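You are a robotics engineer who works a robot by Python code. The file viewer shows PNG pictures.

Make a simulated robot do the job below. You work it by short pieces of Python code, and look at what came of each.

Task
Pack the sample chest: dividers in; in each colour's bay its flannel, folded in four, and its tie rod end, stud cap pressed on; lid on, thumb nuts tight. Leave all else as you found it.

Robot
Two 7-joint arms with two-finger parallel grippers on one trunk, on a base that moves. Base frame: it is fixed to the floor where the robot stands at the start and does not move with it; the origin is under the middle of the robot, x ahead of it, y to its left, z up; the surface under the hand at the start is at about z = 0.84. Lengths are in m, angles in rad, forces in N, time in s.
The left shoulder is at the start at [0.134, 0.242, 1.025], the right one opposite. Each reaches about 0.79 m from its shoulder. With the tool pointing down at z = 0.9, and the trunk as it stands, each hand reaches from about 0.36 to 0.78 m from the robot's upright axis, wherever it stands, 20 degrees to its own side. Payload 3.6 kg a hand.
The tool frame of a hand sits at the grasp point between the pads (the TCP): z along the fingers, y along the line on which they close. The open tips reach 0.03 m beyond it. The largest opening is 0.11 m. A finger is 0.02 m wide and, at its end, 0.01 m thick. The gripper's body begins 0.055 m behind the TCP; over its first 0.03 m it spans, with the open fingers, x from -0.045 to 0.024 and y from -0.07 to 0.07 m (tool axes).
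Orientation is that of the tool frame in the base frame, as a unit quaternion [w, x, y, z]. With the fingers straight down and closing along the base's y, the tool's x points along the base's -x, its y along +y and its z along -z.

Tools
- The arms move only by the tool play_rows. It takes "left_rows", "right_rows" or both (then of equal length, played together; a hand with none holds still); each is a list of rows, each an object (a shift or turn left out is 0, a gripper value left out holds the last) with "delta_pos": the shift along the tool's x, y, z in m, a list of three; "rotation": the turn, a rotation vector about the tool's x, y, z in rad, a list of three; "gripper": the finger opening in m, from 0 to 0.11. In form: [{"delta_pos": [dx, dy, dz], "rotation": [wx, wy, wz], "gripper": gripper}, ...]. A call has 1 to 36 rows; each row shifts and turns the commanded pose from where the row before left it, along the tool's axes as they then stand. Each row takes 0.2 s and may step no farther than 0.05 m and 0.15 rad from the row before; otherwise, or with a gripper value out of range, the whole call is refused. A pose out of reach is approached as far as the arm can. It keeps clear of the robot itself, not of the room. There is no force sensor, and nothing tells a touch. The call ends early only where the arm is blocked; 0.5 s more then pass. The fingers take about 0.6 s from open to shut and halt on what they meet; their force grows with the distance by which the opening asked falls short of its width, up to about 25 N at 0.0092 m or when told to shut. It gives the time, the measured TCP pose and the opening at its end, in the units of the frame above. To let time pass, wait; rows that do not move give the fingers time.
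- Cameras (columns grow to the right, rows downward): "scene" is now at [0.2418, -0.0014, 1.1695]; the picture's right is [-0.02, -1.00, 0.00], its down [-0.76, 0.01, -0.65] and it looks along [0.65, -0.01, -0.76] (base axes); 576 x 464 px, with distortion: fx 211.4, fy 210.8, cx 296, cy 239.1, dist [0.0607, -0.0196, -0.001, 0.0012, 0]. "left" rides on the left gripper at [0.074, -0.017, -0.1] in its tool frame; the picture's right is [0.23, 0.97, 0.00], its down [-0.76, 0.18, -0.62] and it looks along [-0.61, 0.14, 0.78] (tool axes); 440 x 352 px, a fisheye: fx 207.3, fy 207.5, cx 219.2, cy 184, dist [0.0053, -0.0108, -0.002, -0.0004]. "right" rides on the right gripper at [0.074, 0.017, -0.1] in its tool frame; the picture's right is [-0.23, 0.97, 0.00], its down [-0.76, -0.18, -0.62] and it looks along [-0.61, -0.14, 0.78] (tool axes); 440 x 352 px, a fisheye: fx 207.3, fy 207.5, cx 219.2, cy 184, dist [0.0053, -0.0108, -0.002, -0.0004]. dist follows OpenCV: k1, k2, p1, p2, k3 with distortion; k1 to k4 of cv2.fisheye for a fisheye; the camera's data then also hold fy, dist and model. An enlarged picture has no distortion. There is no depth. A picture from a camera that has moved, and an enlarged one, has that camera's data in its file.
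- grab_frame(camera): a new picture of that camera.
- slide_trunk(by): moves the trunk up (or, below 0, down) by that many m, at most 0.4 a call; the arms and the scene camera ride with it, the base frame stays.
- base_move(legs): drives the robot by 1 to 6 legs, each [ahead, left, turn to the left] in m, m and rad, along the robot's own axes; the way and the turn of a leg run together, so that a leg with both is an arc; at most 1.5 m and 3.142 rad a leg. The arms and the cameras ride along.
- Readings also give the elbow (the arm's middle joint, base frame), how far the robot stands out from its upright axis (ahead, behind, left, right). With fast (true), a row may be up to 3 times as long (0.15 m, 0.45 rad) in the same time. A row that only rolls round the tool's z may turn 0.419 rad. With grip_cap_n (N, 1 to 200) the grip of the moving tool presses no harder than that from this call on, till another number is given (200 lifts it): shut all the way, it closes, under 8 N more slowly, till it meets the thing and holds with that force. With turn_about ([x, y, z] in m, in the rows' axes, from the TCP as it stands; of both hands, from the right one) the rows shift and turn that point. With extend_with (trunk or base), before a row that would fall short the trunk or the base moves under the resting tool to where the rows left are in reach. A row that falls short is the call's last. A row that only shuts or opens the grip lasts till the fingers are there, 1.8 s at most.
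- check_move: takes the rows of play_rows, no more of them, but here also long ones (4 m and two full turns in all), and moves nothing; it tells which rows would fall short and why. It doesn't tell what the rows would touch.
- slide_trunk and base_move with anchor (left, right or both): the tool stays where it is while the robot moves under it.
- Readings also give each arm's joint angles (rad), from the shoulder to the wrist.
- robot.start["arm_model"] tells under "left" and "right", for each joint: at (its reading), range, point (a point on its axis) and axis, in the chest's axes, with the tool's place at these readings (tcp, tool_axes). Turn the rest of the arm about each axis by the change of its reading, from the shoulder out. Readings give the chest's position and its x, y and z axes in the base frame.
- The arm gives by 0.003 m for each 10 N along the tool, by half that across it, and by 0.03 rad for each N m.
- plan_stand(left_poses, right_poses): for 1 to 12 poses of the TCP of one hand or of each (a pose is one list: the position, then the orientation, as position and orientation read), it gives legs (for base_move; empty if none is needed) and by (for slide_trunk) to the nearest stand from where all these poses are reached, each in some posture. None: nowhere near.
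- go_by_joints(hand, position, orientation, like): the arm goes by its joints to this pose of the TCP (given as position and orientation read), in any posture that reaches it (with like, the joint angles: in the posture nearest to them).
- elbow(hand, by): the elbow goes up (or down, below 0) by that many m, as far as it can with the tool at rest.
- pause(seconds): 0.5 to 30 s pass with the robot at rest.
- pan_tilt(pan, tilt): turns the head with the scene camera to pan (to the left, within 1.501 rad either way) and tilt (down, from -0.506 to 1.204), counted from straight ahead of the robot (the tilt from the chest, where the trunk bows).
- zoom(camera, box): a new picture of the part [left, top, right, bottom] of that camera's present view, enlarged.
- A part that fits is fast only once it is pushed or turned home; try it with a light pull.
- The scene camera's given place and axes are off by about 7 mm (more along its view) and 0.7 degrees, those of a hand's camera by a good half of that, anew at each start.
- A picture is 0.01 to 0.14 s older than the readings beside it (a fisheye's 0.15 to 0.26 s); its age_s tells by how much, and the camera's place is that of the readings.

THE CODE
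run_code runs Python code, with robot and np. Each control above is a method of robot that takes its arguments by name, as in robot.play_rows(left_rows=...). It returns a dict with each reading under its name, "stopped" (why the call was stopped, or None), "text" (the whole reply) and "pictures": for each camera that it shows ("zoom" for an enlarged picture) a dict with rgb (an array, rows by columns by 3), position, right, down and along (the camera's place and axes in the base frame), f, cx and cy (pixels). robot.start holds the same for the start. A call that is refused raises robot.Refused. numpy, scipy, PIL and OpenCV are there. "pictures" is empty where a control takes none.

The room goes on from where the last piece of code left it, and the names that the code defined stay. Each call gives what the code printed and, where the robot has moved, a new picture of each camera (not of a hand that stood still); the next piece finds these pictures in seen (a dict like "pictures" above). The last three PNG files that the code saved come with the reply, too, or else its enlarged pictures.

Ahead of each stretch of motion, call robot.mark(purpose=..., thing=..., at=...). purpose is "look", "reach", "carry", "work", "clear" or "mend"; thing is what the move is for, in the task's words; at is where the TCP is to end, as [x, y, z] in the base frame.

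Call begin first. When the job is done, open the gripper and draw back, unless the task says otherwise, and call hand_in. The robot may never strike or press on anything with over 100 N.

Request:
begin()

```text
The code runs in /workdir/runs/start0.
t: 0.0
left_position: [0.5077, 0.198, 1.0482]
left_orientation: [0.003, 0.0, 1.0, 0.003]
left_opening: 0.11
left_joint angles: [2.515, 0.719, -1.703, 1.744, 2.848, -2.206, 1.82]
left_elbow: [0.343, 0.426, 1.1688]
right_position: [0.4502, -0.2498, 1.0461]
right_orientation: [-0.002, 0.001, 1.0, -0.004]
right_opening: 0.11
right_joint angles: [2.512, 0.949, -1.602, 1.972, -1.934, 2.367, -2.934]
right_elbow: [0.302, -0.478, 1.1431]
trunk travel left (down, up): [-0.145, 0.618]
robot x, y, heading: [0.0047, -0.0039, -0.001]
stands out: [0.56, 0.27, 0.5, 0.54]
chest position: [0.1158, 0.0003, 1.0313]
chest axes: [[0.9474, 0.0, -0.32], [0.0, 1.0, 0.0], [0.32, 0.0, 0.9474]]
head pan, tilt: [-0.016, 0.859]
at 0 s; pictures: scene, right, left
```

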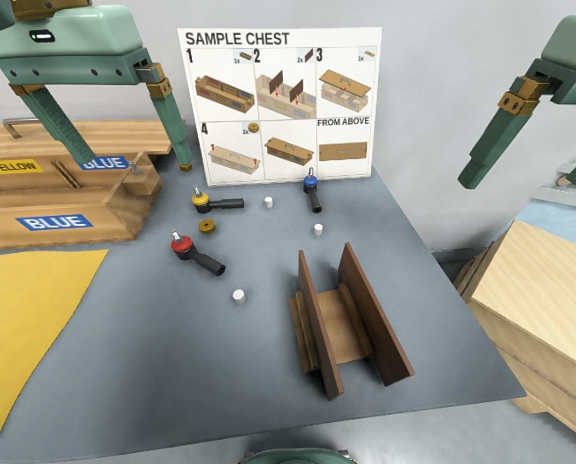

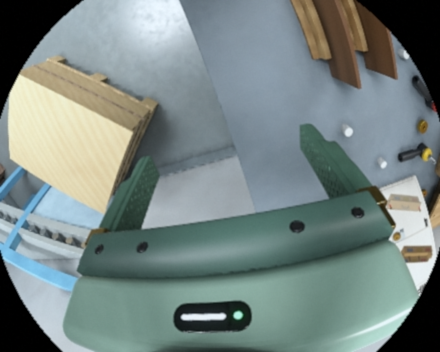

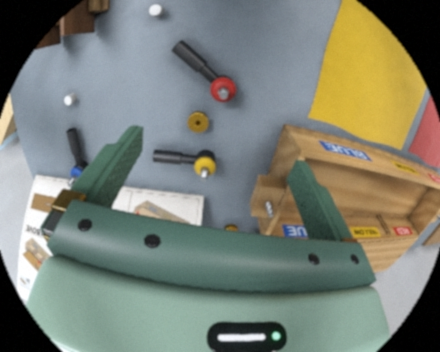

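```python
print(robot.start.keys())
print({k:v for k,v in robot.start.items() if k not in('pictures','text')})
for k,p in robot.start['pictures'].items():
    print(k,{a:b for a,b in p.items() if a!='rgb'})
r=robot.zoom(camera='scene',box=[170,20,390,195])
print({a:(b if a!='rgb' else b.shape) for a,b in r['pictures']['zoom'].items()})
r=robot.zoom(camera='scene',box=[0,100,200,260])
r=robot.zoom(camera='scene',box=[150,160,350,320])
```

```text
dict_keys(['stopped', 'text', 't', 'left_position', 'left_orientation', 'left_opening', 'left_joint angles', 'left_elbow', 'right_position', 'right_orientation', 'right_opening', 'right_joint angles', 'right_elbow', 'trunk travel left (down, up)', 'robot x, y, heading', 'stands out', 'chest position', 'chest axes', 'head pan, tilt', 'pictures', 'arm_model'])
{'stopped': None, 't': 0.0, 'left_position': [0.5077, 0.198, 1.0482], 'left_orientation': [0.003, 0.0, 1.0, 0.003], 'left_opening': 0.11, 'left_joint angles': [2.515, 0.719, -1.703, 1.744, 2.848, -2.206, 1.82], 'left_elbow': [0.343, 0.426, 1.1688], 'right_position': [0.4502, -0.2498, 1.0461], 'right_orientation': [-0.002, 0.001, 1.0, -0.004], 'right_opening': 0.11, 'right_joint angles': [2.512, 0.949, -1.602, 1.972, -1.934, 2.367, -2.934], 'right_elbow': [0.302, -0.478, 1.1431], 'trunk travel left (down, up)': [-0.145, 0.618], 'robot x, y, heading': [0.0047, -0.0039, -0.001], 'stands out': [0.56, 0.27, 0.5, 0.54], 'chest position': [0.1158, 0.0003, 1.0313], 'chest axes': [[0.9474, 0.0, -0.32], [0.0, 1.0, 0.0], [0.32, 0.0, 0.9474]], 'head pan, tilt': [-0.016, 0.859], 'arm_model': {'left': {'at': [2.51537, 0.71995, -1.70379, 1.74393, 2.84855, -2.20557, 1.8209], 'range': [[-1.15192, 2.96706], [-0.40143, 2.56563], [-2.56563, 2.56563], [0.03491, 2.51327], [-2.86234, 2.86234], [-2.86234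, 2.86234], [-3.00197, 3.00197]], 'point': [[0.0192, 0.1737, 0.0001], [0.0192, 0.2417, 0.0001], [0.0604, 0.3035, 0.0571], [0.1709, 0.4257, 0.2034], [0.2235, 0.3628, 0.2546], [0.3032, 0.1968, 0.3212], [0.3212, 0.1972, 0.2693]], 'axis': [[0.0, -1.0, 0.0], [-0.8107, 0.0, 0.5855], [-0.4402, -0.6593, -0.6095], [0.7523, 0.0997, -0.6512], [-0.407, 0.8476, -0.3404], [-0.9568, 0.211, 0.2], [-0.3267, -0.0069, 0.9451]], 'slides': [False, False, False, False, False, False, False], 'tcp': [0.3653, 0.1981, 0.1417], 'tool_axes': [[-0.9451, 0.0002, -0.3267], [-0.0021, 1.0, 0.0065], [0.3267, 0.0069, -0.9451]]}, 'right': {'at': [2.51101, 0.94946, -1.60239, 1.97222, -1.93365, 2.36736, -2.93477], 'range': [[-1.15192, 2.96706], [-0.40143, 2.56563], [-2.56563, 2.56563], [0.03491, 2.51327], [-2.86234, 2.86234], [-2.86234, 2.86234], [-3.00197, 3.00197]], 'point': [[0.0192, -0.1737, 0.0001], [0.0192, -0.2417, 0.0001], [0.0513, -0.3178, 0.0441], [0.1409, -0.4784, 0.1655], [0.1863, -0.415, 0.2226], [0.251, -0.2478, 0.3016], [0.2684, -0.2484, 0.2494]], 'axis': [[0.0, -1.0, 0.0], [0.8081, 0.0, -0.5891], [0.3429, -0.8131, 0.4704], [-0.7925, 0.0184, 0.6096], [0.3302, 0.8533, 0.4035], [-0.0063, 0.843, -0.5379], [0.3173, -0.0094, -0.9483]], 'slides': [False, False, False, False, False, False, False], 'tcp': [0.3112, -0.2496, 0.1214], 'tool_axes': [[-0.9483, 0.0015, -0.3173], [0.0044, 1.0, -0.0085], [0.3173, -0.0094, -0.9483]]}}}
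scene {'position': array([ 0.2418, -0.0014,  1.1695]), 'right': array([-0.0165, -0.9999,  0.    ]), 'down': array([-0.7576,  0.0125, -0.6525]), 'along': array([ 0.6525, -0.0107, -0.7577]), 'f': 211.4, 'cx': 296.0, 'cy': 239.1, 'fy': 210.8, 'dist': array([ 0.0607, -0.0196, -0.001 ,  0.0012,  0.    ]), 'model': 'radial', 'age_s': 0.086}
right {'position': array([ 0.3766, -0.2317,  1.1462]), 'right': array([ 0.2301,  0.9731, -0.0104]), 'down': array([ 0.7632, -0.1739,  0.6223]), 'along': array([ 0.6038, -0.1511, -0.7827]), 'f': 207.3, 'cx': 219.2, 'cy': 184.0, 'fy': 207.5, 'dist': array([ 0.0053, -0.0108, -0.002 , -0.0004]), 'model': 'fisheye', 'age_s': 0.234}
left {'position': array([0.4337, 0.18  , 1.1472]), 'right': array([-0.2255,  0.9743,  0.0046]), 'down': array([0.7578, 0.1724, 0.6293]), 'along': array([ 0.6124,  0.1454, -0.7771]), 'f': 207.3, 'cx': 219.2, 'cy': 184.0, 'fy': 207.5, 'dist': array([ 0.0053, -0.0108, -0.002 , -0.0004]), 'model': 'fisheye', 'age_s': 0.232}
{'position': array([ 0.2418, -0.0014,  1.1695]), 'right': array([-0.0165, -0.9999,  0.    ]), 'down': array([-0.7576,  0.0125, -0.6525]), 'along': array([ 0.6525, -0.0107, -0.7577]), 'f': 563.2, 'cx': 329.3, 'cy': 568.3, 'age_s': 0.086, 'rgb': (461, 576, 3)}
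at 0 s; pictures: 002_zoom.png, 003_zoom.png, 004_zoom.png
```

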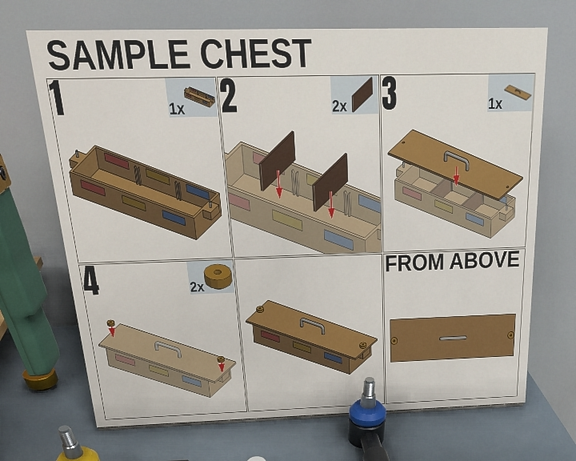

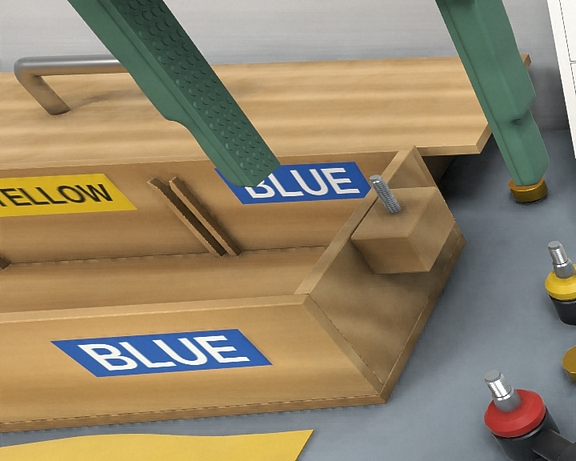

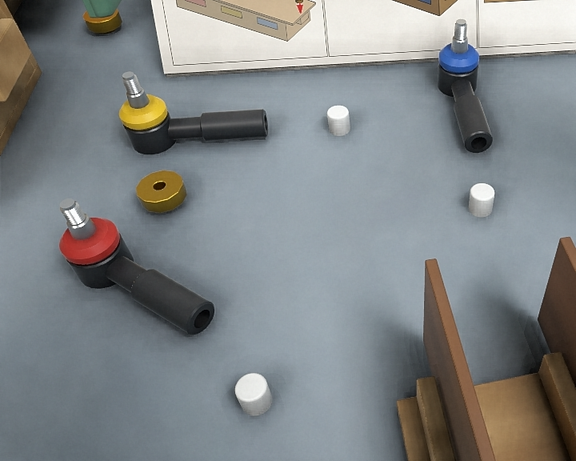

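```python
S0=robot.start['pictures']
robot.mark(purpose='look',thing='sample chest and flannels',at=[0.5077,0.198,1.0482])
r=robot.pan_tilt(pan=0.95,tilt=0.75)
print(r['text'])
```

```text
t: 1.6
left_position: [0.5074, 0.198, 1.0486]
left_orientation: [0.003, 0.0, 1.0, 0.003]
left_opening: 0.11
left_joint angles: [2.517, 0.719, -1.705, 1.744, 2.85, -2.206, 1.822]
left_elbow: [0.3419, 0.4259, 1.17]
right_position: [0.4505, -0.2499, 1.0459]
right_orientation: [-0.002, 0.001, 1.0, -0.004]
right_opening: 0.11
right_joint angles: [2.51, 0.949, -1.604, 1.97, -1.934, 2.367, -2.936]
right_elbow: [0.302, -0.478, 1.1431]
trunk travel left (down, up): [-0.145, 0.618]
robot x, y, heading: [0.0047, -0.0039, -0.001]
stands out: [0.56, 0.27, 0.5, 0.54]
chest position: [0.1158, 0.0003, 1.0313]
chest axes: [[0.9474, 0.0, -0.3199], [0.0, 1.0, 0.0], [0.3199, 0.0, 0.9474]]
head pan, tilt: [0.948, 0.752]
at 2 s; pictures: scene
```

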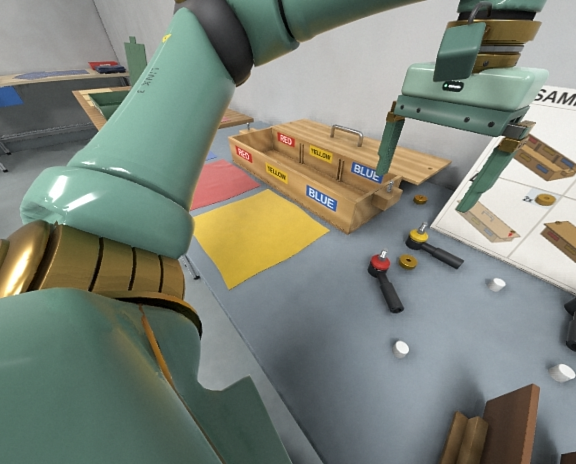

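```python
import cv2, numpy as np
from PIL import Image
from scipy.spatial.transform import Rotation as Rot
S1=r['pictures'] if r['pictures'] else seen
print({a:b for a,b in S1['scene'].items() if a!='rgb'})
def ray(p,u,v):
    f=p['f'];fy=p.get('fy',f)
    K=np.array([[f,0,p['cx']],[0,fy,p['cy']],[0,0,1.]])
    pt=np.array([[[u,v]]],float)
    m=p.get('model')
    if m=='fisheye':
        x,y=(u-p['cx'])/f,(v-p['cy'])/fy
        td=np.hypot(x,y); th=td; k=p['dist']
        for _ in range(20):
            th=td/(1+k[0]*th**2+k[1]*th**4+k[2]*th**6+k[3]*th**8)
        s=np.sin(th)/max(td,1e-9)
        d=np.array([x*s,y*s,np.cos(th)])
    elif m=='radial':
        q=cv2.undistortPointsIter(pt,K,np.array(p['dist']),None,None,(3,100,1e-9))[0,0]; d=np.array([q[0],q[1],1])
    else:
        d=np.array([(u-p['cx'])/f,(v-p['cy'])/fy,1])
    w=d[0]*np.array(p['right'])+d[1]*np.array(p['down'])+d[2]*np.array(p['along'])
    return np.array(p['position']),w/np.linalg.norm(w)
def onz(p,u,v,z):
    o,d=ray(p,u,v); return o+d*(z-o[2])/d[2]
def proj(p,P):
    P=np.atleast_2d(np.array(P,float))-p['position']
    c=np.stack([P@p['right'],P@p['down'],P@p['along']],1)
    f=p['f'];fy=p.get('fy',f);m=p.get('model')
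    if m=='fisheye':
        rr=np.hypot(c[:,0],c[:,1]);th=np.arctan2(rr,c[:,2]);k=p['dist']
        td=th*(1+k[0]*th**2+k[1]*th**4+k[2]*th**6+k[3]*th**8)
        x=c[:,0]*td/np.maximum(rr,1e-9);y=c[:,1]*td/np.maximum(rr,1e-9)
    else:
        x=c[:,0]/c[:,2];y=c[:,1]/c[:,2]
        if m=='radial':
            k1,k2,p1,p2,k3=p['dist'];r2=x*x+y*y;g=1+k1*r2+k2*r2**2+k3*r2**3
            x,y=x*g+2*p1*x*y+p2*(r2+2*x*x),y*g+p1*(r2+2*y*y)+2*p2*x*y
    return np.stack([x*f+p['cx'],y*fy+p['cy']],1)
def tri(*obs):
    A=np.zeros((3,3));b=np.zeros(3);R=[]
    for p,u,v in obs:
        o,d=ray(p,u,v);M=np.eye(3)-np.outer(d,d);A+=M;b+=M@o;R.append((o,M))
    X=np.linalg.solve(A,b)
    return X,[round(float(np.linalg.norm(M@(X-o))),4) for o,M in R]
def Z(cam,box):
    return robot.zoom(camera=cam,box=list(box))['pictures']['zoom']
np.set_printoptions(precision=4,suppress=True,linewidth=150)
za=Z('scene',[170,100,350,245]); zb=Z('scene',[310,100,470,240]); zc=Z('scene',[170,150,350,295])
```

```text
{'position': array([0.2106, 0.072 , 1.1787]), 'right': array([ 8.117e-01, -5.840e-01, -6.000e-04]), 'down': array([-0.3996, -0.5547, -0.7298]), 'along': array([ 0.4259,  0.5926, -0.6837]), 'f': 211.4, 'cx': 296.0, 'cy': 239.1, 'fy': 210.8, 'dist': array([ 0.0607, -0.0196, -0.001 ,  0.0012,  0.    ]), 'model': 'radial', 'age_s': 0.09}
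at 2 s; pictures: 007_zoom.png, 008_zoom.png, 009_zoom.png
```

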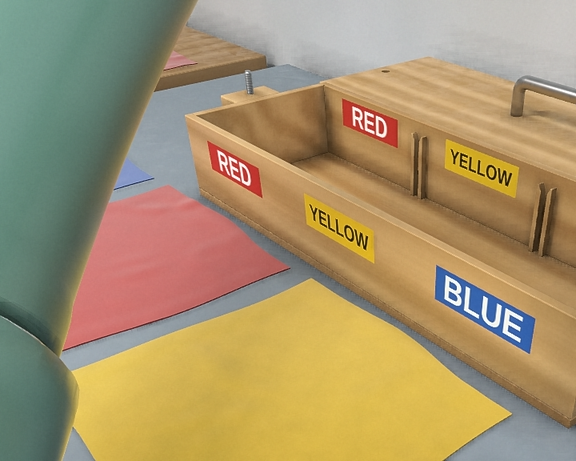

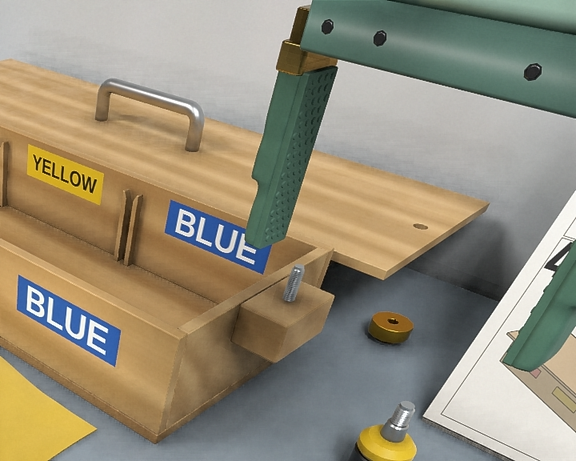

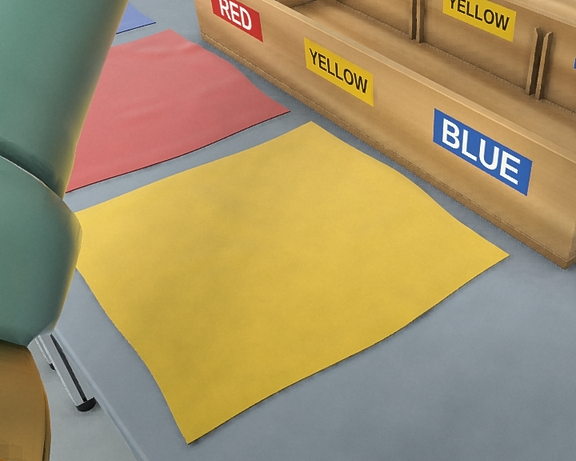

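```python
s0=S0['scene'];s1=S1['scene']
for n,(u,v) in dict(ycorner_nr=(229.5,289),y_fr=(330,230),y_fl=(267.5,189),red_fr=(261,184.5),red_fl=(223.5,159),chest_nr=(348,233.5),chest_nl=(232.5,160),tableedge1=(205,283),tableedge2=(320,463)).items():
    print(n,onz(s1,u,v,0.84))
for n,(u,v) in dict(y_fr=(108.5,250),chest=(134,240),t_nr=(526,397),t_n=(0,453),t_fr=(375,165),cap1=(239,299),cap2=(268.5,204),cap3=(318.5,232),nut1=(207,228),nut2=(186,168),div1=(331,400),div2=(387,386),sheet=(208,186),sheet2=(371,178)).items():
    print(n,onz(s0,u,v,0.84))
l0=S0['left']
print(tri((s0,108.5,250),(s1,330,230),(l0,310,118)))
zl1=Z('left',[240,100,440,260]); zl2=Z('left',[120,20,280,190]); zr=Z('right',[280,0,440,130])
```

```text
ycorner_nr [0.2417 0.3273 0.84  ]
y_fr [0.5083 0.3434 0.84  ]
y_fl [0.4833 0.6037 0.84  ]
red_fr [0.4805 0.6402 0.84  ]
red_fl [0.4589 0.896  0.84  ]
chest_nr [0.5343 0.3086 0.84  ]
chest_nl [0.4834 0.8681 0.84  ]
tableedge1 [0.2097 0.3673 0.84  ]
tableedge2 [0.2355 0.0632 0.84  ]
y_fr [0.5035 0.3528 0.84  ]
chest [0.5282 0.3177 0.84  ]
t_nr [ 0.2668 -0.2806  0.84  ]
t_n [0.2197 0.3244 0.84  ]
t_fr [ 0.8044 -0.2383  0.84  ]
cap1 [0.3968 0.0898 0.84  ]
cap2 [0.6378 0.058  0.84  ]
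cap3 [ 0.5446 -0.054   0.84  ]
nut1 [0.5599 0.1834 0.84  ]
nut2 [0.7958 0.3002 0.84  ]
div1 [ 0.2648 -0.0443  0.84  ]
div2 [ 0.2782 -0.1166  0.84  ]
sheet [0.7108 0.2186 0.84  ]
sheet2 [ 0.7399 -0.2115  0.84  ]
(array([0.5046, 0.3473, 0.8427]), [0.0041, 0.0057, 0.0028])
at 2 s; pictures: 010_zoom.png, 011_zoom.png, 012_zoom.png
```

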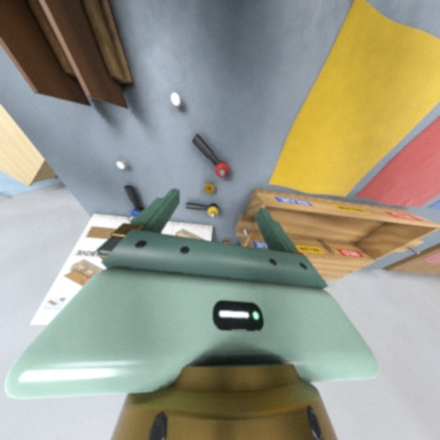

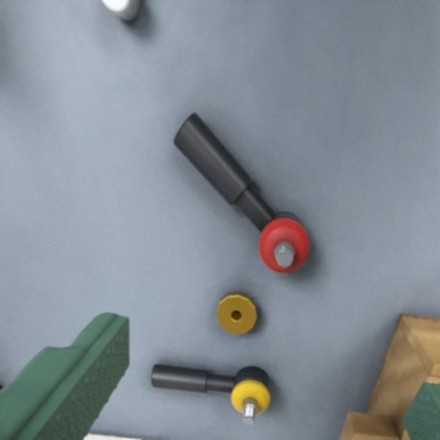

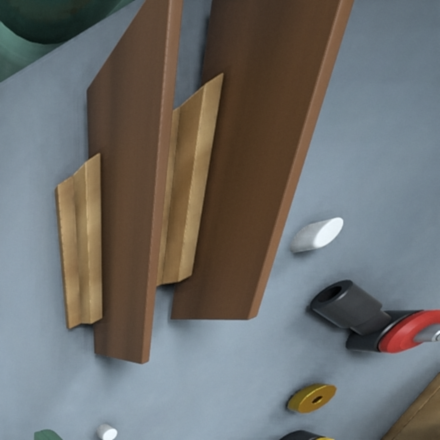

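```python
import time, os
print(os.listdir('.'))
print([m for m in dir(robot) if not m.startswith('_')])
zd=Z('scene',[215,110,295,175]); ze=Z('scene',[340,150,440,240]); zf=Z('scene',[180,70,280,150])
```

```text
['now.json', '.link', '.new', '.mark', '.shown', 'printed.txt', 'pics']
['Refused', 'start']
at 2 s; pictures: 013_zoom.png, 014_zoom.png, 015_zoom.png
```

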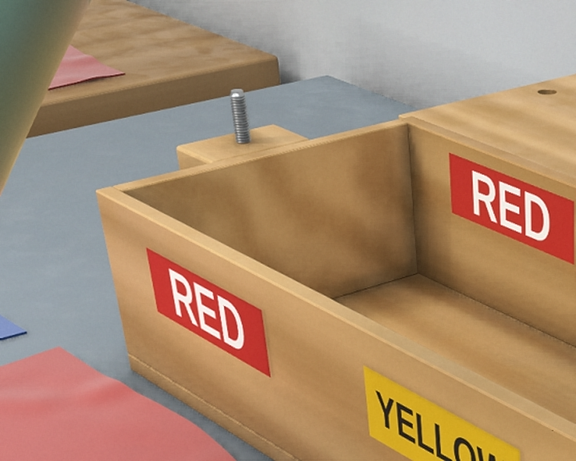

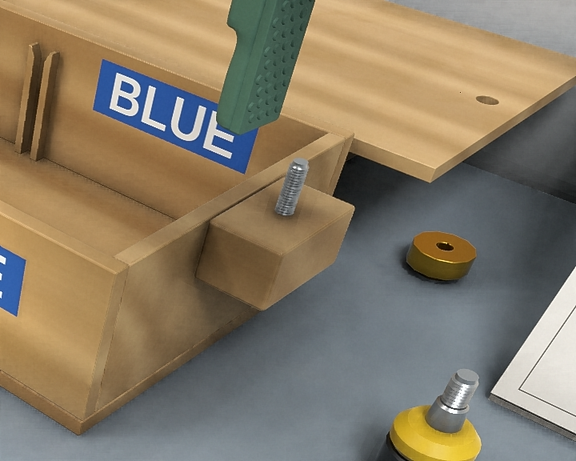

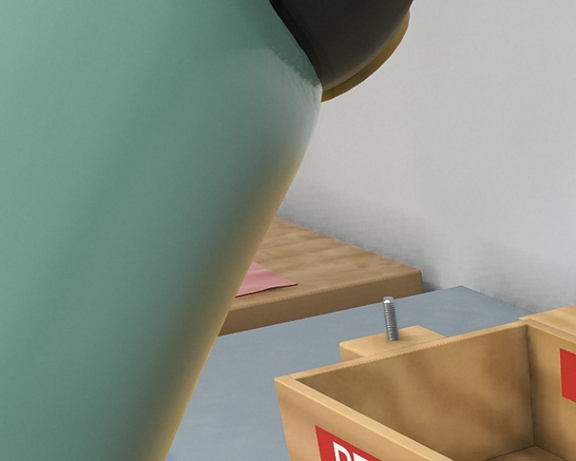

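```python
def height_at(p,u,v,xy):
    o,d=ray(p,u,v); t=((np.array(xy[:2])-o[:2])@d[:2])/(d[:2]@d[:2]); return o+t*d
b=onz(ze,80,434,0.84);print(b,height_at(ze,117,273,b))
b2=onz(zd,132,371,0.84);print(b2,height_at(zd,96,190,b2))
for H in (0.92,0.925,0.93):
  print(H)
  for n,(p,u,v) in dict(nr=(ze,117,273),fr=(ze,354,135),nl=(zd,96,190),fl=(zd,400,116),studR=(ze,285,211),studL=(zd,243,141),lidnr=(ze,432,175),lidholeR=(ze,487,100),lidholeL=(zd,547,92),lidnl=(zd,400,115),lidfr=(zb,490,201),hR=(zb,192,150),hL=(zb,101,119),slot2=(ze,43,48),slot1=(za,420,134)).items():
    print('  ',n,onz(p,u,v,H))
```

```text
[0.5306 0.3052 0.84  ] [0.5308 0.3049 0.9283]
[0.4765 0.8446 0.84  ] [0.4771 0.8444 0.9294]
0.92
   nr [0.5415 0.3126 0.92  ]
   fr [0.7308 0.3286 0.92  ]
   nl [0.4871 0.8734 0.92  ]
   fl [0.6734 0.8903 0.92  ]
   studR [0.6409 0.3028 0.92  ]
   studL [0.5822 0.9013 0.92  ]
   lidnr [0.7253 0.2825 0.92  ]
   lidholeR [0.8224 0.3111 0.92  ]
   lidholeL [0.7662 0.8802 0.92  ]
   lidnl [0.6744 0.8919 0.92  ]
   lidfr [0.918  0.3028 0.92  ]
   hR [0.7999 0.5361 0.92  ]
   hL [0.7893 0.6564 0.92  ]
   slot2 [0.6793 0.4969 0.92  ]
   slot1 [0.6654 0.6712 0.92  ]
0.925
   nr [0.5351 0.308  0.925 ]
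   fr [0.7207 0.3236 0.925 ]
   nl [0.4818 0.8579 0.925 ]
   fl [0.6645 0.8745 0.925 ]
   studR [0.6326 0.2983 0.925 ]
   studL [0.575  0.8852 0.925 ]
   lidnr [0.7154 0.2785 0.925 ]
   lidholeR [0.8106 0.3065 0.925 ]
   lidholeL [0.7555 0.8646 0.925 ]
   lidnl [0.6654 0.8761 0.925 ]
   lidfr [0.9043 0.2983 0.925 ]
   hR [0.7885 0.5271 0.925 ]
   hL [0.7781 0.6451 0.925 ]
   slot2 [0.6702 0.4887 0.925 ]
   slot1 [0.6566 0.6596 0.925 ]
0.93
   nr [0.5287 0.3033 0.93  ]
   fr [0.7107 0.3187 0.93  ]
   nl [0.4764 0.8425 0.93  ]
   fl [0.6555 0.8587 0.93  ]
   studR [0.6243 0.2938 0.93  ]
   studL [0.5678 0.8692 0.93  ]
   lidnr [0.7054 0.2744 0.93  ]
   lidholeR [0.7988 0.3019 0.93  ]
   lidholeL [0.7447 0.849  0.93  ]
   lidnl [0.6564 0.8602 0.93  ]
   lidfr [0.8906 0.2939 0.93  ]
   hR [0.7771 0.5182 0.93  ]
   hL [0.7669 0.6338 0.93  ]
   slot2 [0.6612 0.4805 0.93  ]
   slot1 [0.6478 0.648  0.93  ]
at 2 s; pictures: none, as the robot has not moved
```

```python
robot.mark(purpose='look',thing='dividers',at=[0.45,-0.25,1.046])
r=robot.pan_tilt(pan=0.0,tilt=1.0)
s2=robot.grab_frame(camera='scene')['pictures']['scene']
print({a:b for a,b in s2.items() if a!='rgb'})
zg=Z('scene',[270,195,440,380]); zh=Z('scene',[150,135,270,255]); zi=Z('scene',[240,120,350,215])
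```

```text
{'position': array([ 0.2329, -0.0002,  1.1585]), 'right': array([-0.0016, -1.    ,  0.    ]), 'down': array([-0.8415,  0.0013, -0.5403]), 'along': array([ 0.5403, -0.0008, -0.8415]), 'f': 211.4, 'cx': 296.0, 'cy': 239.1, 'fy': 210.8, 'dist': array([ 0.0607, -0.0196, -0.001 ,  0.0012,  0.    ]), 'model': 'radial', 'age_s': 0.085}
at 3 s; pictures: scene, 018_zoom.png, 019_zoom.png, 020_zoom.png
```

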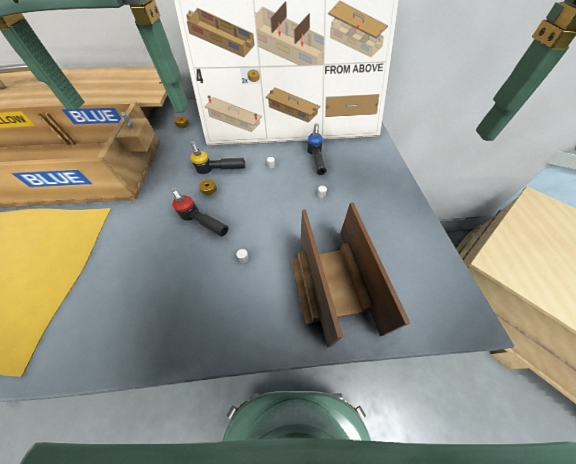

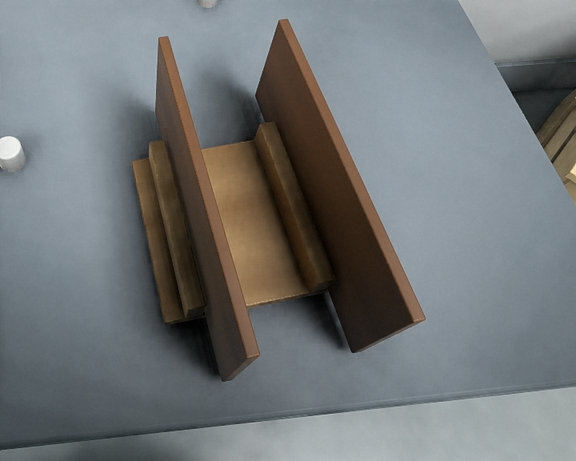

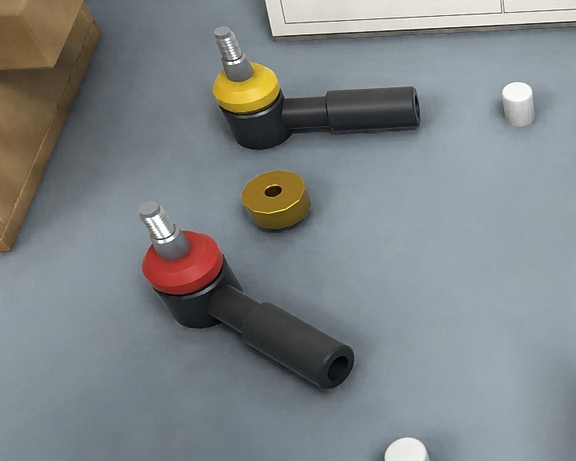

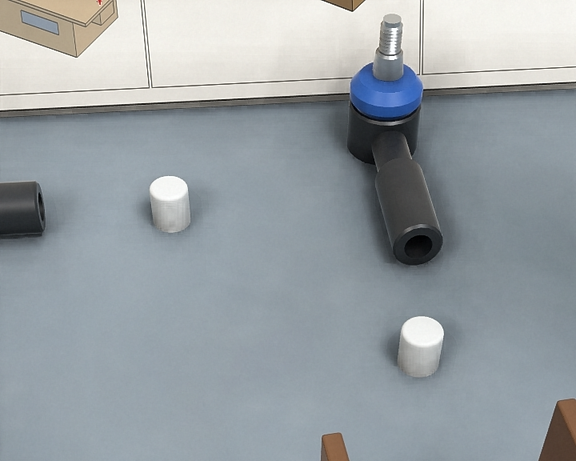

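```python
zr=Z('right',[285,0,420,110])
for zb_ in (0.84,0.846,0.85):
    b=onz(zg,356,351,zb_);print(b,height_at(zg,419,321,b))
    b=onz(zg,226.5,380,zb_);print(b,height_at(zg,253.5,357,b))
for H in (0.92,0.925,0.93):
    a=onz(zg,163,37.5,H);b=onz(zg,253.5,357,H);c=onz(zg,282.5,19.5,H);d=onz(zg,419,321,H)
    print(H,a,b,np.linalg.norm(a-b),c,d,np.linalg.norm(c-d),np.linalg.norm(onz(zg,247,359,H)-onz(zg,260,355,H)))
print({a:b for a,b in zr.items() if a!='rgb'})
```

```text
[ 0.2804 -0.1171  0.84  ] [ 0.2802 -0.1171  0.9196]
[ 0.2662 -0.0446  0.84  ] [ 0.2659 -0.0448  0.9224]
[ 0.2795 -0.1149  0.846 ] [ 0.2793 -0.1149  0.9241]
[ 0.2656 -0.0438  0.846 ] [ 0.2653 -0.0439  0.9268]
[ 0.2789 -0.1134  0.85  ] [ 0.2787 -0.1135  0.9271]
[ 0.2651 -0.0432  0.85  ] [ 0.2649 -0.0434  0.9298]
0.92 [ 0.437  -0.0117  0.92  ] [ 0.2663 -0.0452  0.92  ] 0.17401161897138276 [ 0.4509 -0.0833  0.92  ] [ 0.2802 -0.117   0.92  ] 0.17404477647699992 0.005695507208764992
0.925 [ 0.4328 -0.0115  0.925 ] [ 0.2656 -0.0443  0.925 ] 0.17036357664493867 [ 0.4464 -0.0816  0.925 ] [ 0.2792 -0.1145  0.925 ] 0.17039603902465195 0.0055761045419145715
0.93 [ 0.4285 -0.0113  0.93  ] [ 0.2649 -0.0433  0.93  ] 0.16671553431849456 [ 0.4418 -0.0799  0.93  ] [ 0.2782 -0.1121  0.93  ] 0.16674730157230389 0.005456701875064144
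{'position': array([ 0.3769, -0.2318,  1.1461]), 'right': array([ 0.2301,  0.9731, -0.0106]), 'down': array([ 0.7637, -0.1738,  0.6217]), 'along': array([ 0.6032, -0.1511, -0.7832]), 'f': 244.4, 'cx': -84.2, 'cy': 523.9, 'age_s': 0.232}
at 3 s; pictures: 022_zoom.png
```

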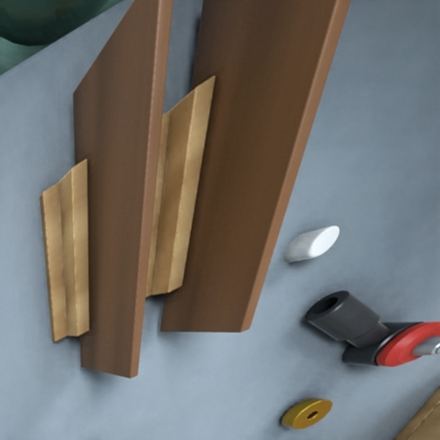

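```python
print('div1 far top',tri((zg,163,37.5),(zr,245,331)))
print('div2 far top',tri((zg,282.5,19.5),(zr,135,377)))
print('nut1',tri((zh,273.5,191),(zr,313,414),(zl2,236,314.5)))
print('nut1',tri((zh,273.5,191),(zl2,236,314.5)))
print('red stud',tri((zh,150,208),(zl2,285,258)))
print('yel stud',tri((zh,222,32),(zl2,248.5,420)))
from PIL import ImageDraw
def save(p,name,scale=1,pts=None,crop=None):
    im=Image.fromarray(p['rgb'] if isinstance(p,dict) else p)
    x0=y0=0
    if crop: im=im.crop(crop);x0,y0=crop[:2]
    if scale!=1: im=im.resize((int(im.width*scale),int(im.height*scale)),Image.BICUBIC)
    if pts is not None:
        d=ImageDraw.Draw(im)
        for u,v in pts:
            u=(u-x0+.5)*scale-.5;v=(v-y0+.5)*scale-.5
            d.line([u-4,v,u+4,v],fill=(255,0,255));d.line([u,v-4,u,v+4],fill=(255,0,255))
    im.save(name)
l1=robot.grab_frame(camera='left')['pictures']['left']; r1=robot.grab_frame(camera='right')['pictures']['right']
save(l1,'a.png',2.5);save(r1,'b.png',2.5)
```

```text
div1 far top (array([ 0.4299, -0.0115,  0.9277]), [0.0004, 0.0004])
div2 far top (array([ 0.4414, -0.0795,  0.9308]), [0.0003, 0.0003])
nut1 (array([0.5525, 0.1765, 0.8568]), [0.0024, 0.005, 0.0028])
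nut1 (array([0.5548, 0.1768, 0.8579]), [0.0001, 0.0001])
red stud (array([0.4936, 0.2004, 0.905 ]), [0.0004, 0.0004])
yel stud (array([0.621 , 0.2017, 0.9049]), [0.0002, 0.0002])
at 3 s; pictures: a.png, b.png
```

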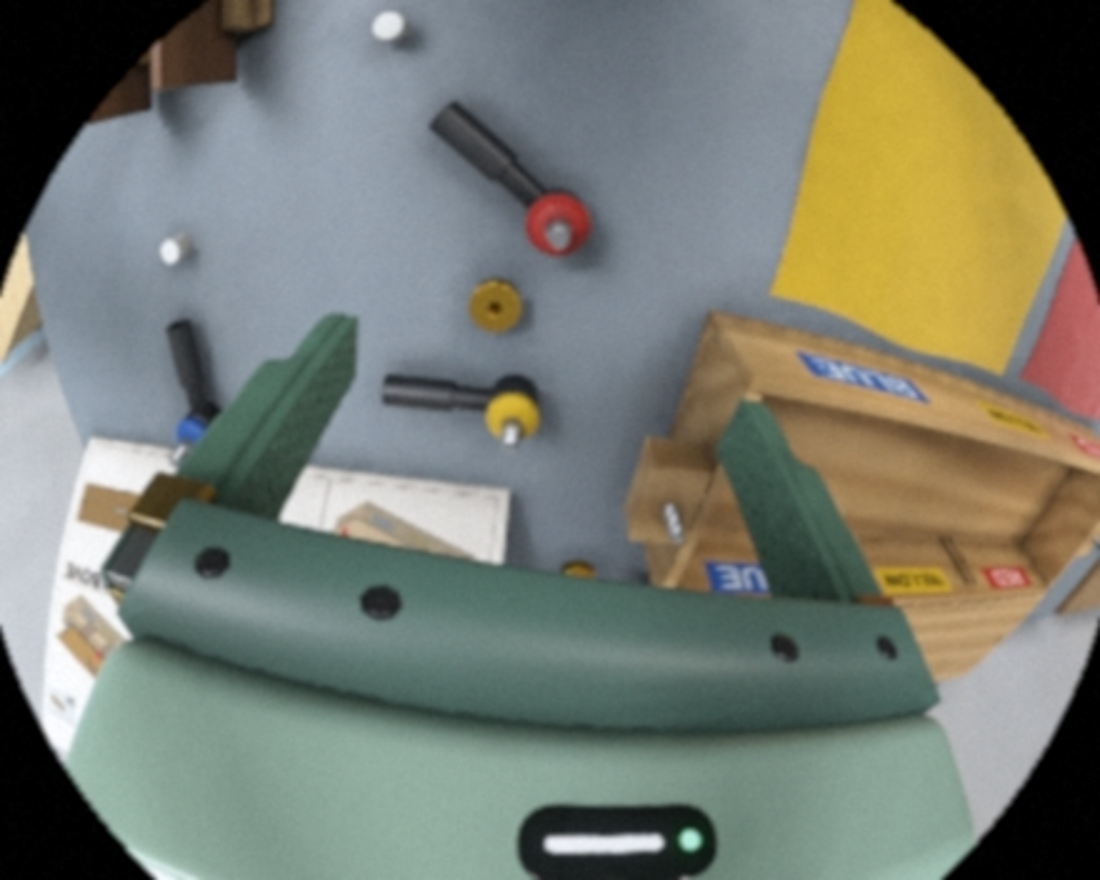

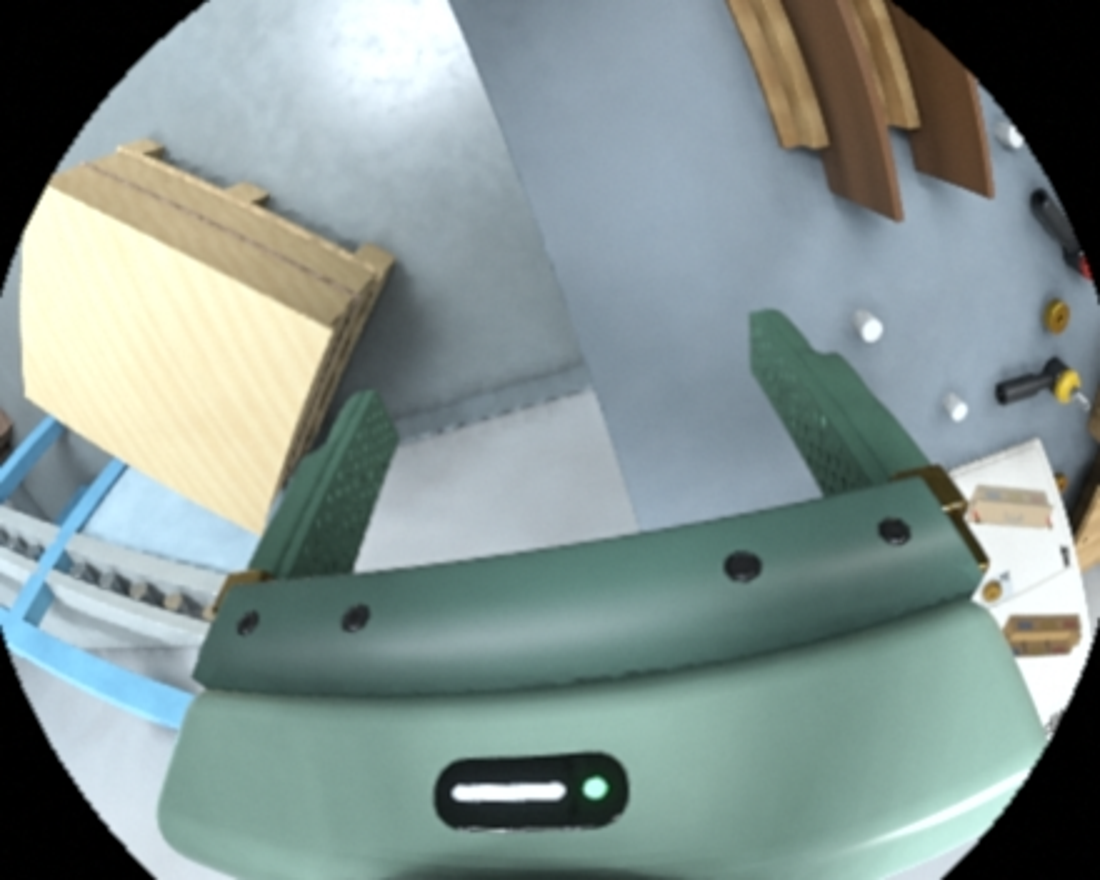

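```python
from scipy.spatial.transform import Slerp
from scipy.interpolate import PchipInterpolator
ST=dict(r)
def Rq(q): return Rot.from_quat([q[1],q[2],q[3],q[0]]).as_matrix()
def qR(R):
    q=Rot.from_matrix(R).as_quat(); return [float(q[3]),float(q[0]),float(q[1]),float(q[2])]
def Rz(a): return Rot.from_euler('z',a,degrees=True).as_matrix()
def Ry(a): return Rot.from_euler('y',a,degrees=True).as_matrix()
def Rx(a): return Rot.from_euler('x',a,degrees=True).as_matrix()
D0=np.diag([-1.,1,-1])
def Dn(yaw=0,pitch=0,roll=0):
    # pitch>0: fingers lean forward (away from robot); roll>0: fingers lean to the left
    return Rz(yaw)@Ry(-pitch)@Rx(roll)@D0
def meas(h): return np.array(ST[h+'_position']),Rq(ST[h+'_orientation'])
def ypr(R):
    e=Rot.from_matrix(R@D0.T).as_euler('ZYX',degrees=True); return np.array([e[0],-e[1],e[2]])
CMD={h:meas(h) for h in('left','right')}; GR={'left':0.11,'right':0.11}
def upd(r,sync=False):
    global ST
    ST={**ST,**{k:v for k,v in r.items() if k not in('pictures',)}}
    if sync:
        for h in CMD: CMD[h]=meas(h)
def show():
    for h in('left','right'):
        p,R=meas(h); print(h,p,'ypr',ypr(R).round(1),'open',ST[h+'_opening'],'cmd-meas',(CMD[h][0]-p).round(4),'q',ST[h+'_joint angles'])
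    print('t',ST['t'],'base',ST['robot x, y, heading'],'trunk',ST['trunk travel left (down, up)'],'stopped',ST.get('stopped'))
def torows(start,poses):
    p0,R0=start; rows=[]
    for p,R,g in poses:
        d={'delta_pos':[float(x) for x in R0.T@(p-p0)],'rotation':[float(x) for x in Rot.from_matrix(R0.T@R).as_rotvec()]}
        if g is not None: d['gripper']=float(np.clip(g,0,0.11))
        rows.append(d); p0,R0=p,R
    return rows
def traj(h,wps,v=0.04,w=0.12,n=None,start=None,ease=True,g0=None):
    """wps: list of (pos,R or None,grip or None); smooth path through them"""
    p0,R0=start or CMD[h]; P=[np.array(p0,float)];Rs=[R0];G=[GR[h] if g0 is None else g0]
    for wp in wps:
        wp=list(wp)+[None]*(3-len(wp))
        P.append(np.array(wp[0],float) if wp[0] is not None else P[-1]);Rs.append(wp[1] if wp[1] is not None else Rs[-1]);G.append(wp[2] if wp[2] is not None else G[-1])
    c=[max(np.linalg.norm(P[i+1]-P[i])/v,Rot.from_matrix(Rs[i].T@Rs[i+1]).magnitude()/w,1e-3) for i in range(len(P)-1)]
    s=np.r_[0,np.cumsum(c)]
    fp=PchipInterpolator(s,np.array(P)) if len(P)>2 else (lambda t:np.array([np.interp(t,s,np.array(P)[:,k]) for k in range(3)]).T)
    fr=Slerp(s,Rot.from_matrix(np.array(Rs)))
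    N=n or max(1,int(np.ceil(s[-1]+(1.0 if ease else 0))))
    while True:
        wts=np.ones(N)
        if ease and N>=3: wts[0]=0.55; wts[-1]=0.45
        t=np.minimum(np.cumsum(wts)/wts.sum()*s[-1],s[-1])
        pp=fp(t);RR=fr(t).as_matrix();gg=np.interp(t,s,G)
        out=[(pp[i],RR[i],gg[i]) for i in range(N)]
        rw=torows((p0,R0),out)
        if max(np.linalg.norm(x['delta_pos']) for x in rw)<0.0495 and max(np.linalg.norm(x['rotation']) for x in rw)<0.148: break
        N+=1
    if all(abs(g-G[0])<1e-9 for g in G): out=[(a,b,None) for a,b,_ in out]
    return out
def hold(ps,n,g=None): return [(ps[-1][0],ps[-1][1],g)]*n
def play(left=None,right=None,**kw):
    T={h:list(t) for h,t in(('left',left),('right',right)) if t}
    N=max(len(t) for t in T.values())
    for h in T: T[h]+=hold(T[h],N-len(T[h]))
    for i in range(0,N,36):
        a={h+'_rows':torows(CMD[h],T[h][i:i+36]) for h in T}
        r=robot.play_rows(**a,**kw); upd(r)
        for h in T:
            CMD[h]=(np.array(T[h][i:i+36][-1][0]),T[h][i:i+36][-1][1])
            for x in T[h][i:i+36]:
                if x[2] is not None: GR[h]=float(x[2])
        if r['stopped']:
            print('STOPPED',r['stopped']); print(r['text'][:600]); upd(r,True); break
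    return r
def grip(h,g,**kw): return play(**{h:[(CMD[h][0],CMD[h][1],g)]},**kw)
def chk(left=None,right=None):
    a={h+'_rows':torows(CMD[h],[(np.array(x[0],float),x[1],None) for x in t]) for h,t in(('left',left),('right',right)) if t}
    r=robot.check_move(**a); print(r['text']); return r
def mark(purpose,thing,at): robot.mark(purpose=purpose,thing=thing,at=[float(x) for x in at])
r=chk(left=[([0.347,-0.027,1.0],Dn(11)),([0.347,-0.027,0.92],Dn(11))])
r=chk(right=[([0.36,-0.096,1.0],Dn(11)),([0.36,-0.096,0.92],Dn(11))])
```

```text
every row is in reach
every row is in reach
at 3 s; pictures: scene
```

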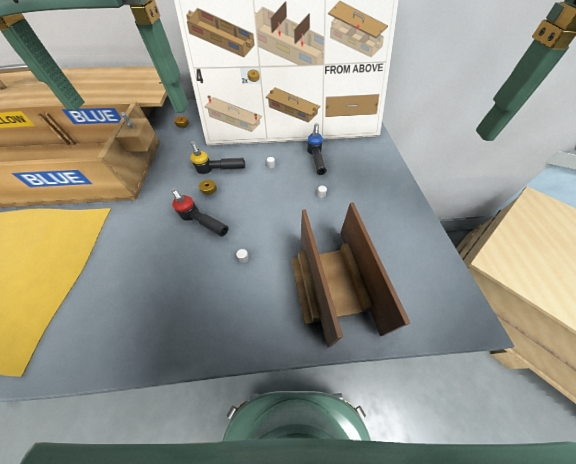

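```python
mark('reach','divider',[0.360,-0.096,0.985])
r=play(right=traj('right',[([0.360,-0.096,0.985],Dn(11),0.04)]))
show()
def G(cam): return robot.grab_frame(camera=cam)['pictures'][cam]
r2=G('right'); s3=G('scene'); save(r2,'a.png',2.5)
```

```text
left [0.5073 0.198  1.0486] ypr [-0.   0.3  0.3] open 0.11 cmd-meas [0.0001 0.     0.    ] q [2.517, 0.719, -1.705, 1.744, 2.85, -2.206, 1.822]
right [ 0.3592 -0.0958  0.9853] ypr [11.   0.2 -0. ] open 0.04 cmd-meas [ 0.0008 -0.0002 -0.0003] q [2.25, 0.545, -1.33, 2.272, -1.772, 2.077, -2.244]
t 5.0 base [0.0047, -0.0039, -0.001] trunk [-0.145, 0.618] stopped None
at 5 s; pictures: scene, right, a.png
```

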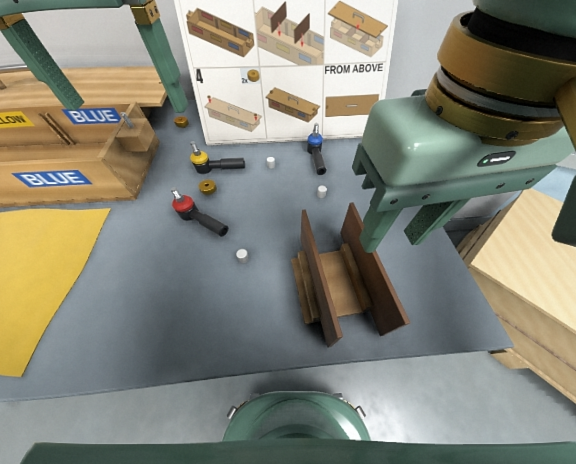

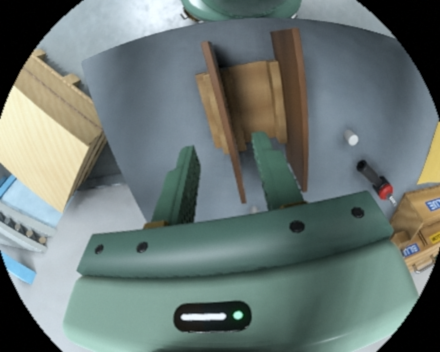

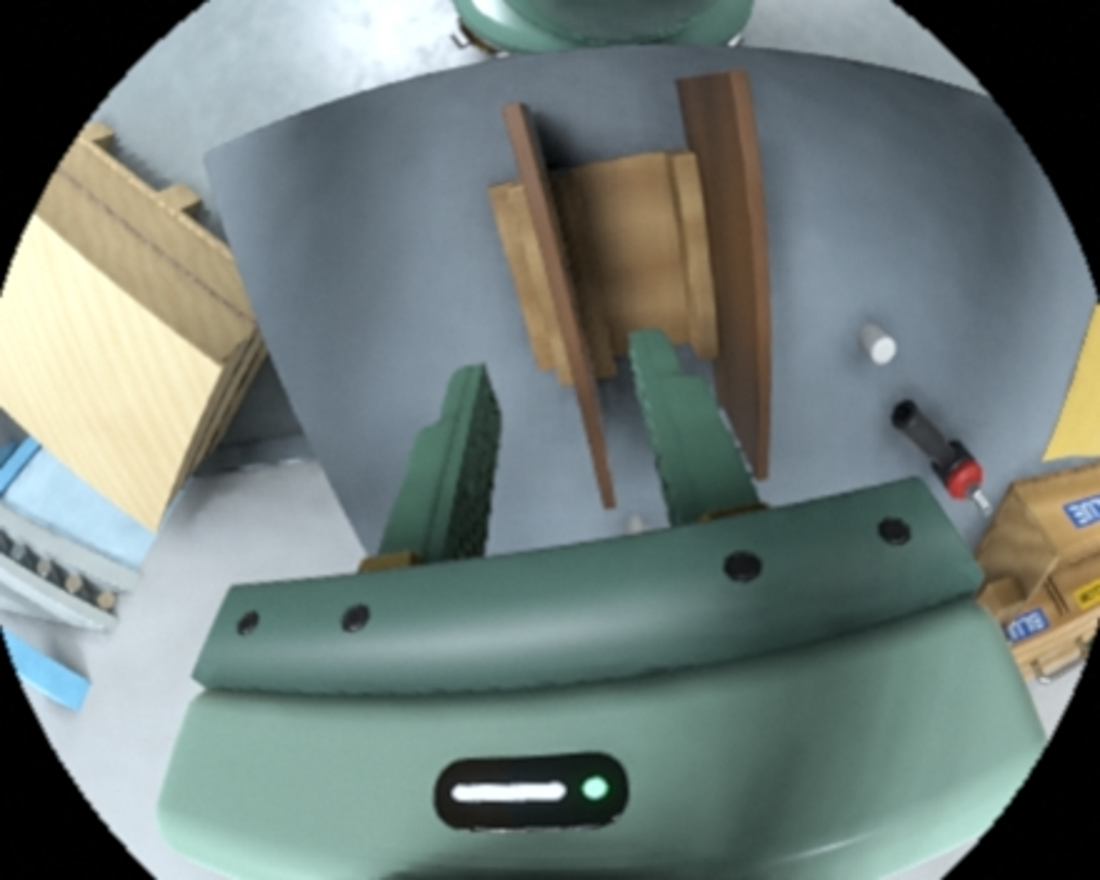

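```python
def toolpts(h,P):
    p,R=meas(h); return p+np.atleast_2d(P)@R.T
def tips(h,g=None):
    g=ST[h+'_opening'] if g is None else g
    return [[sx*0.01,sy*(g/2+t),0.03] for sx in(1,-1) for sy in(1,-1) for t in(0,0.01)]
z1=Z('right',[165,115,285,215]); z2=Z('right',[185,10,325,130]); z3=Z('scene',[340,185,460,275])
pp=toolpts('right',tips('right'))
save(z1,'a.png',2,proj(z1,pp)); save(z3,'b.png',1.5,proj(z3,pp)); save(z2,'c.png',2)
for p in(z1,z2,z3):print(p['f'],p['cx'],p['cy'],p['rgb'].shape)
```

```text
710.0 197.4 291.7 (440, 440, 3)
427.1 98.5 554.6 (440, 440, 3)
1055.0 -217.9 275.1 (461, 576, 3)
at 5 s; pictures: a.png, b.png, c.png
```

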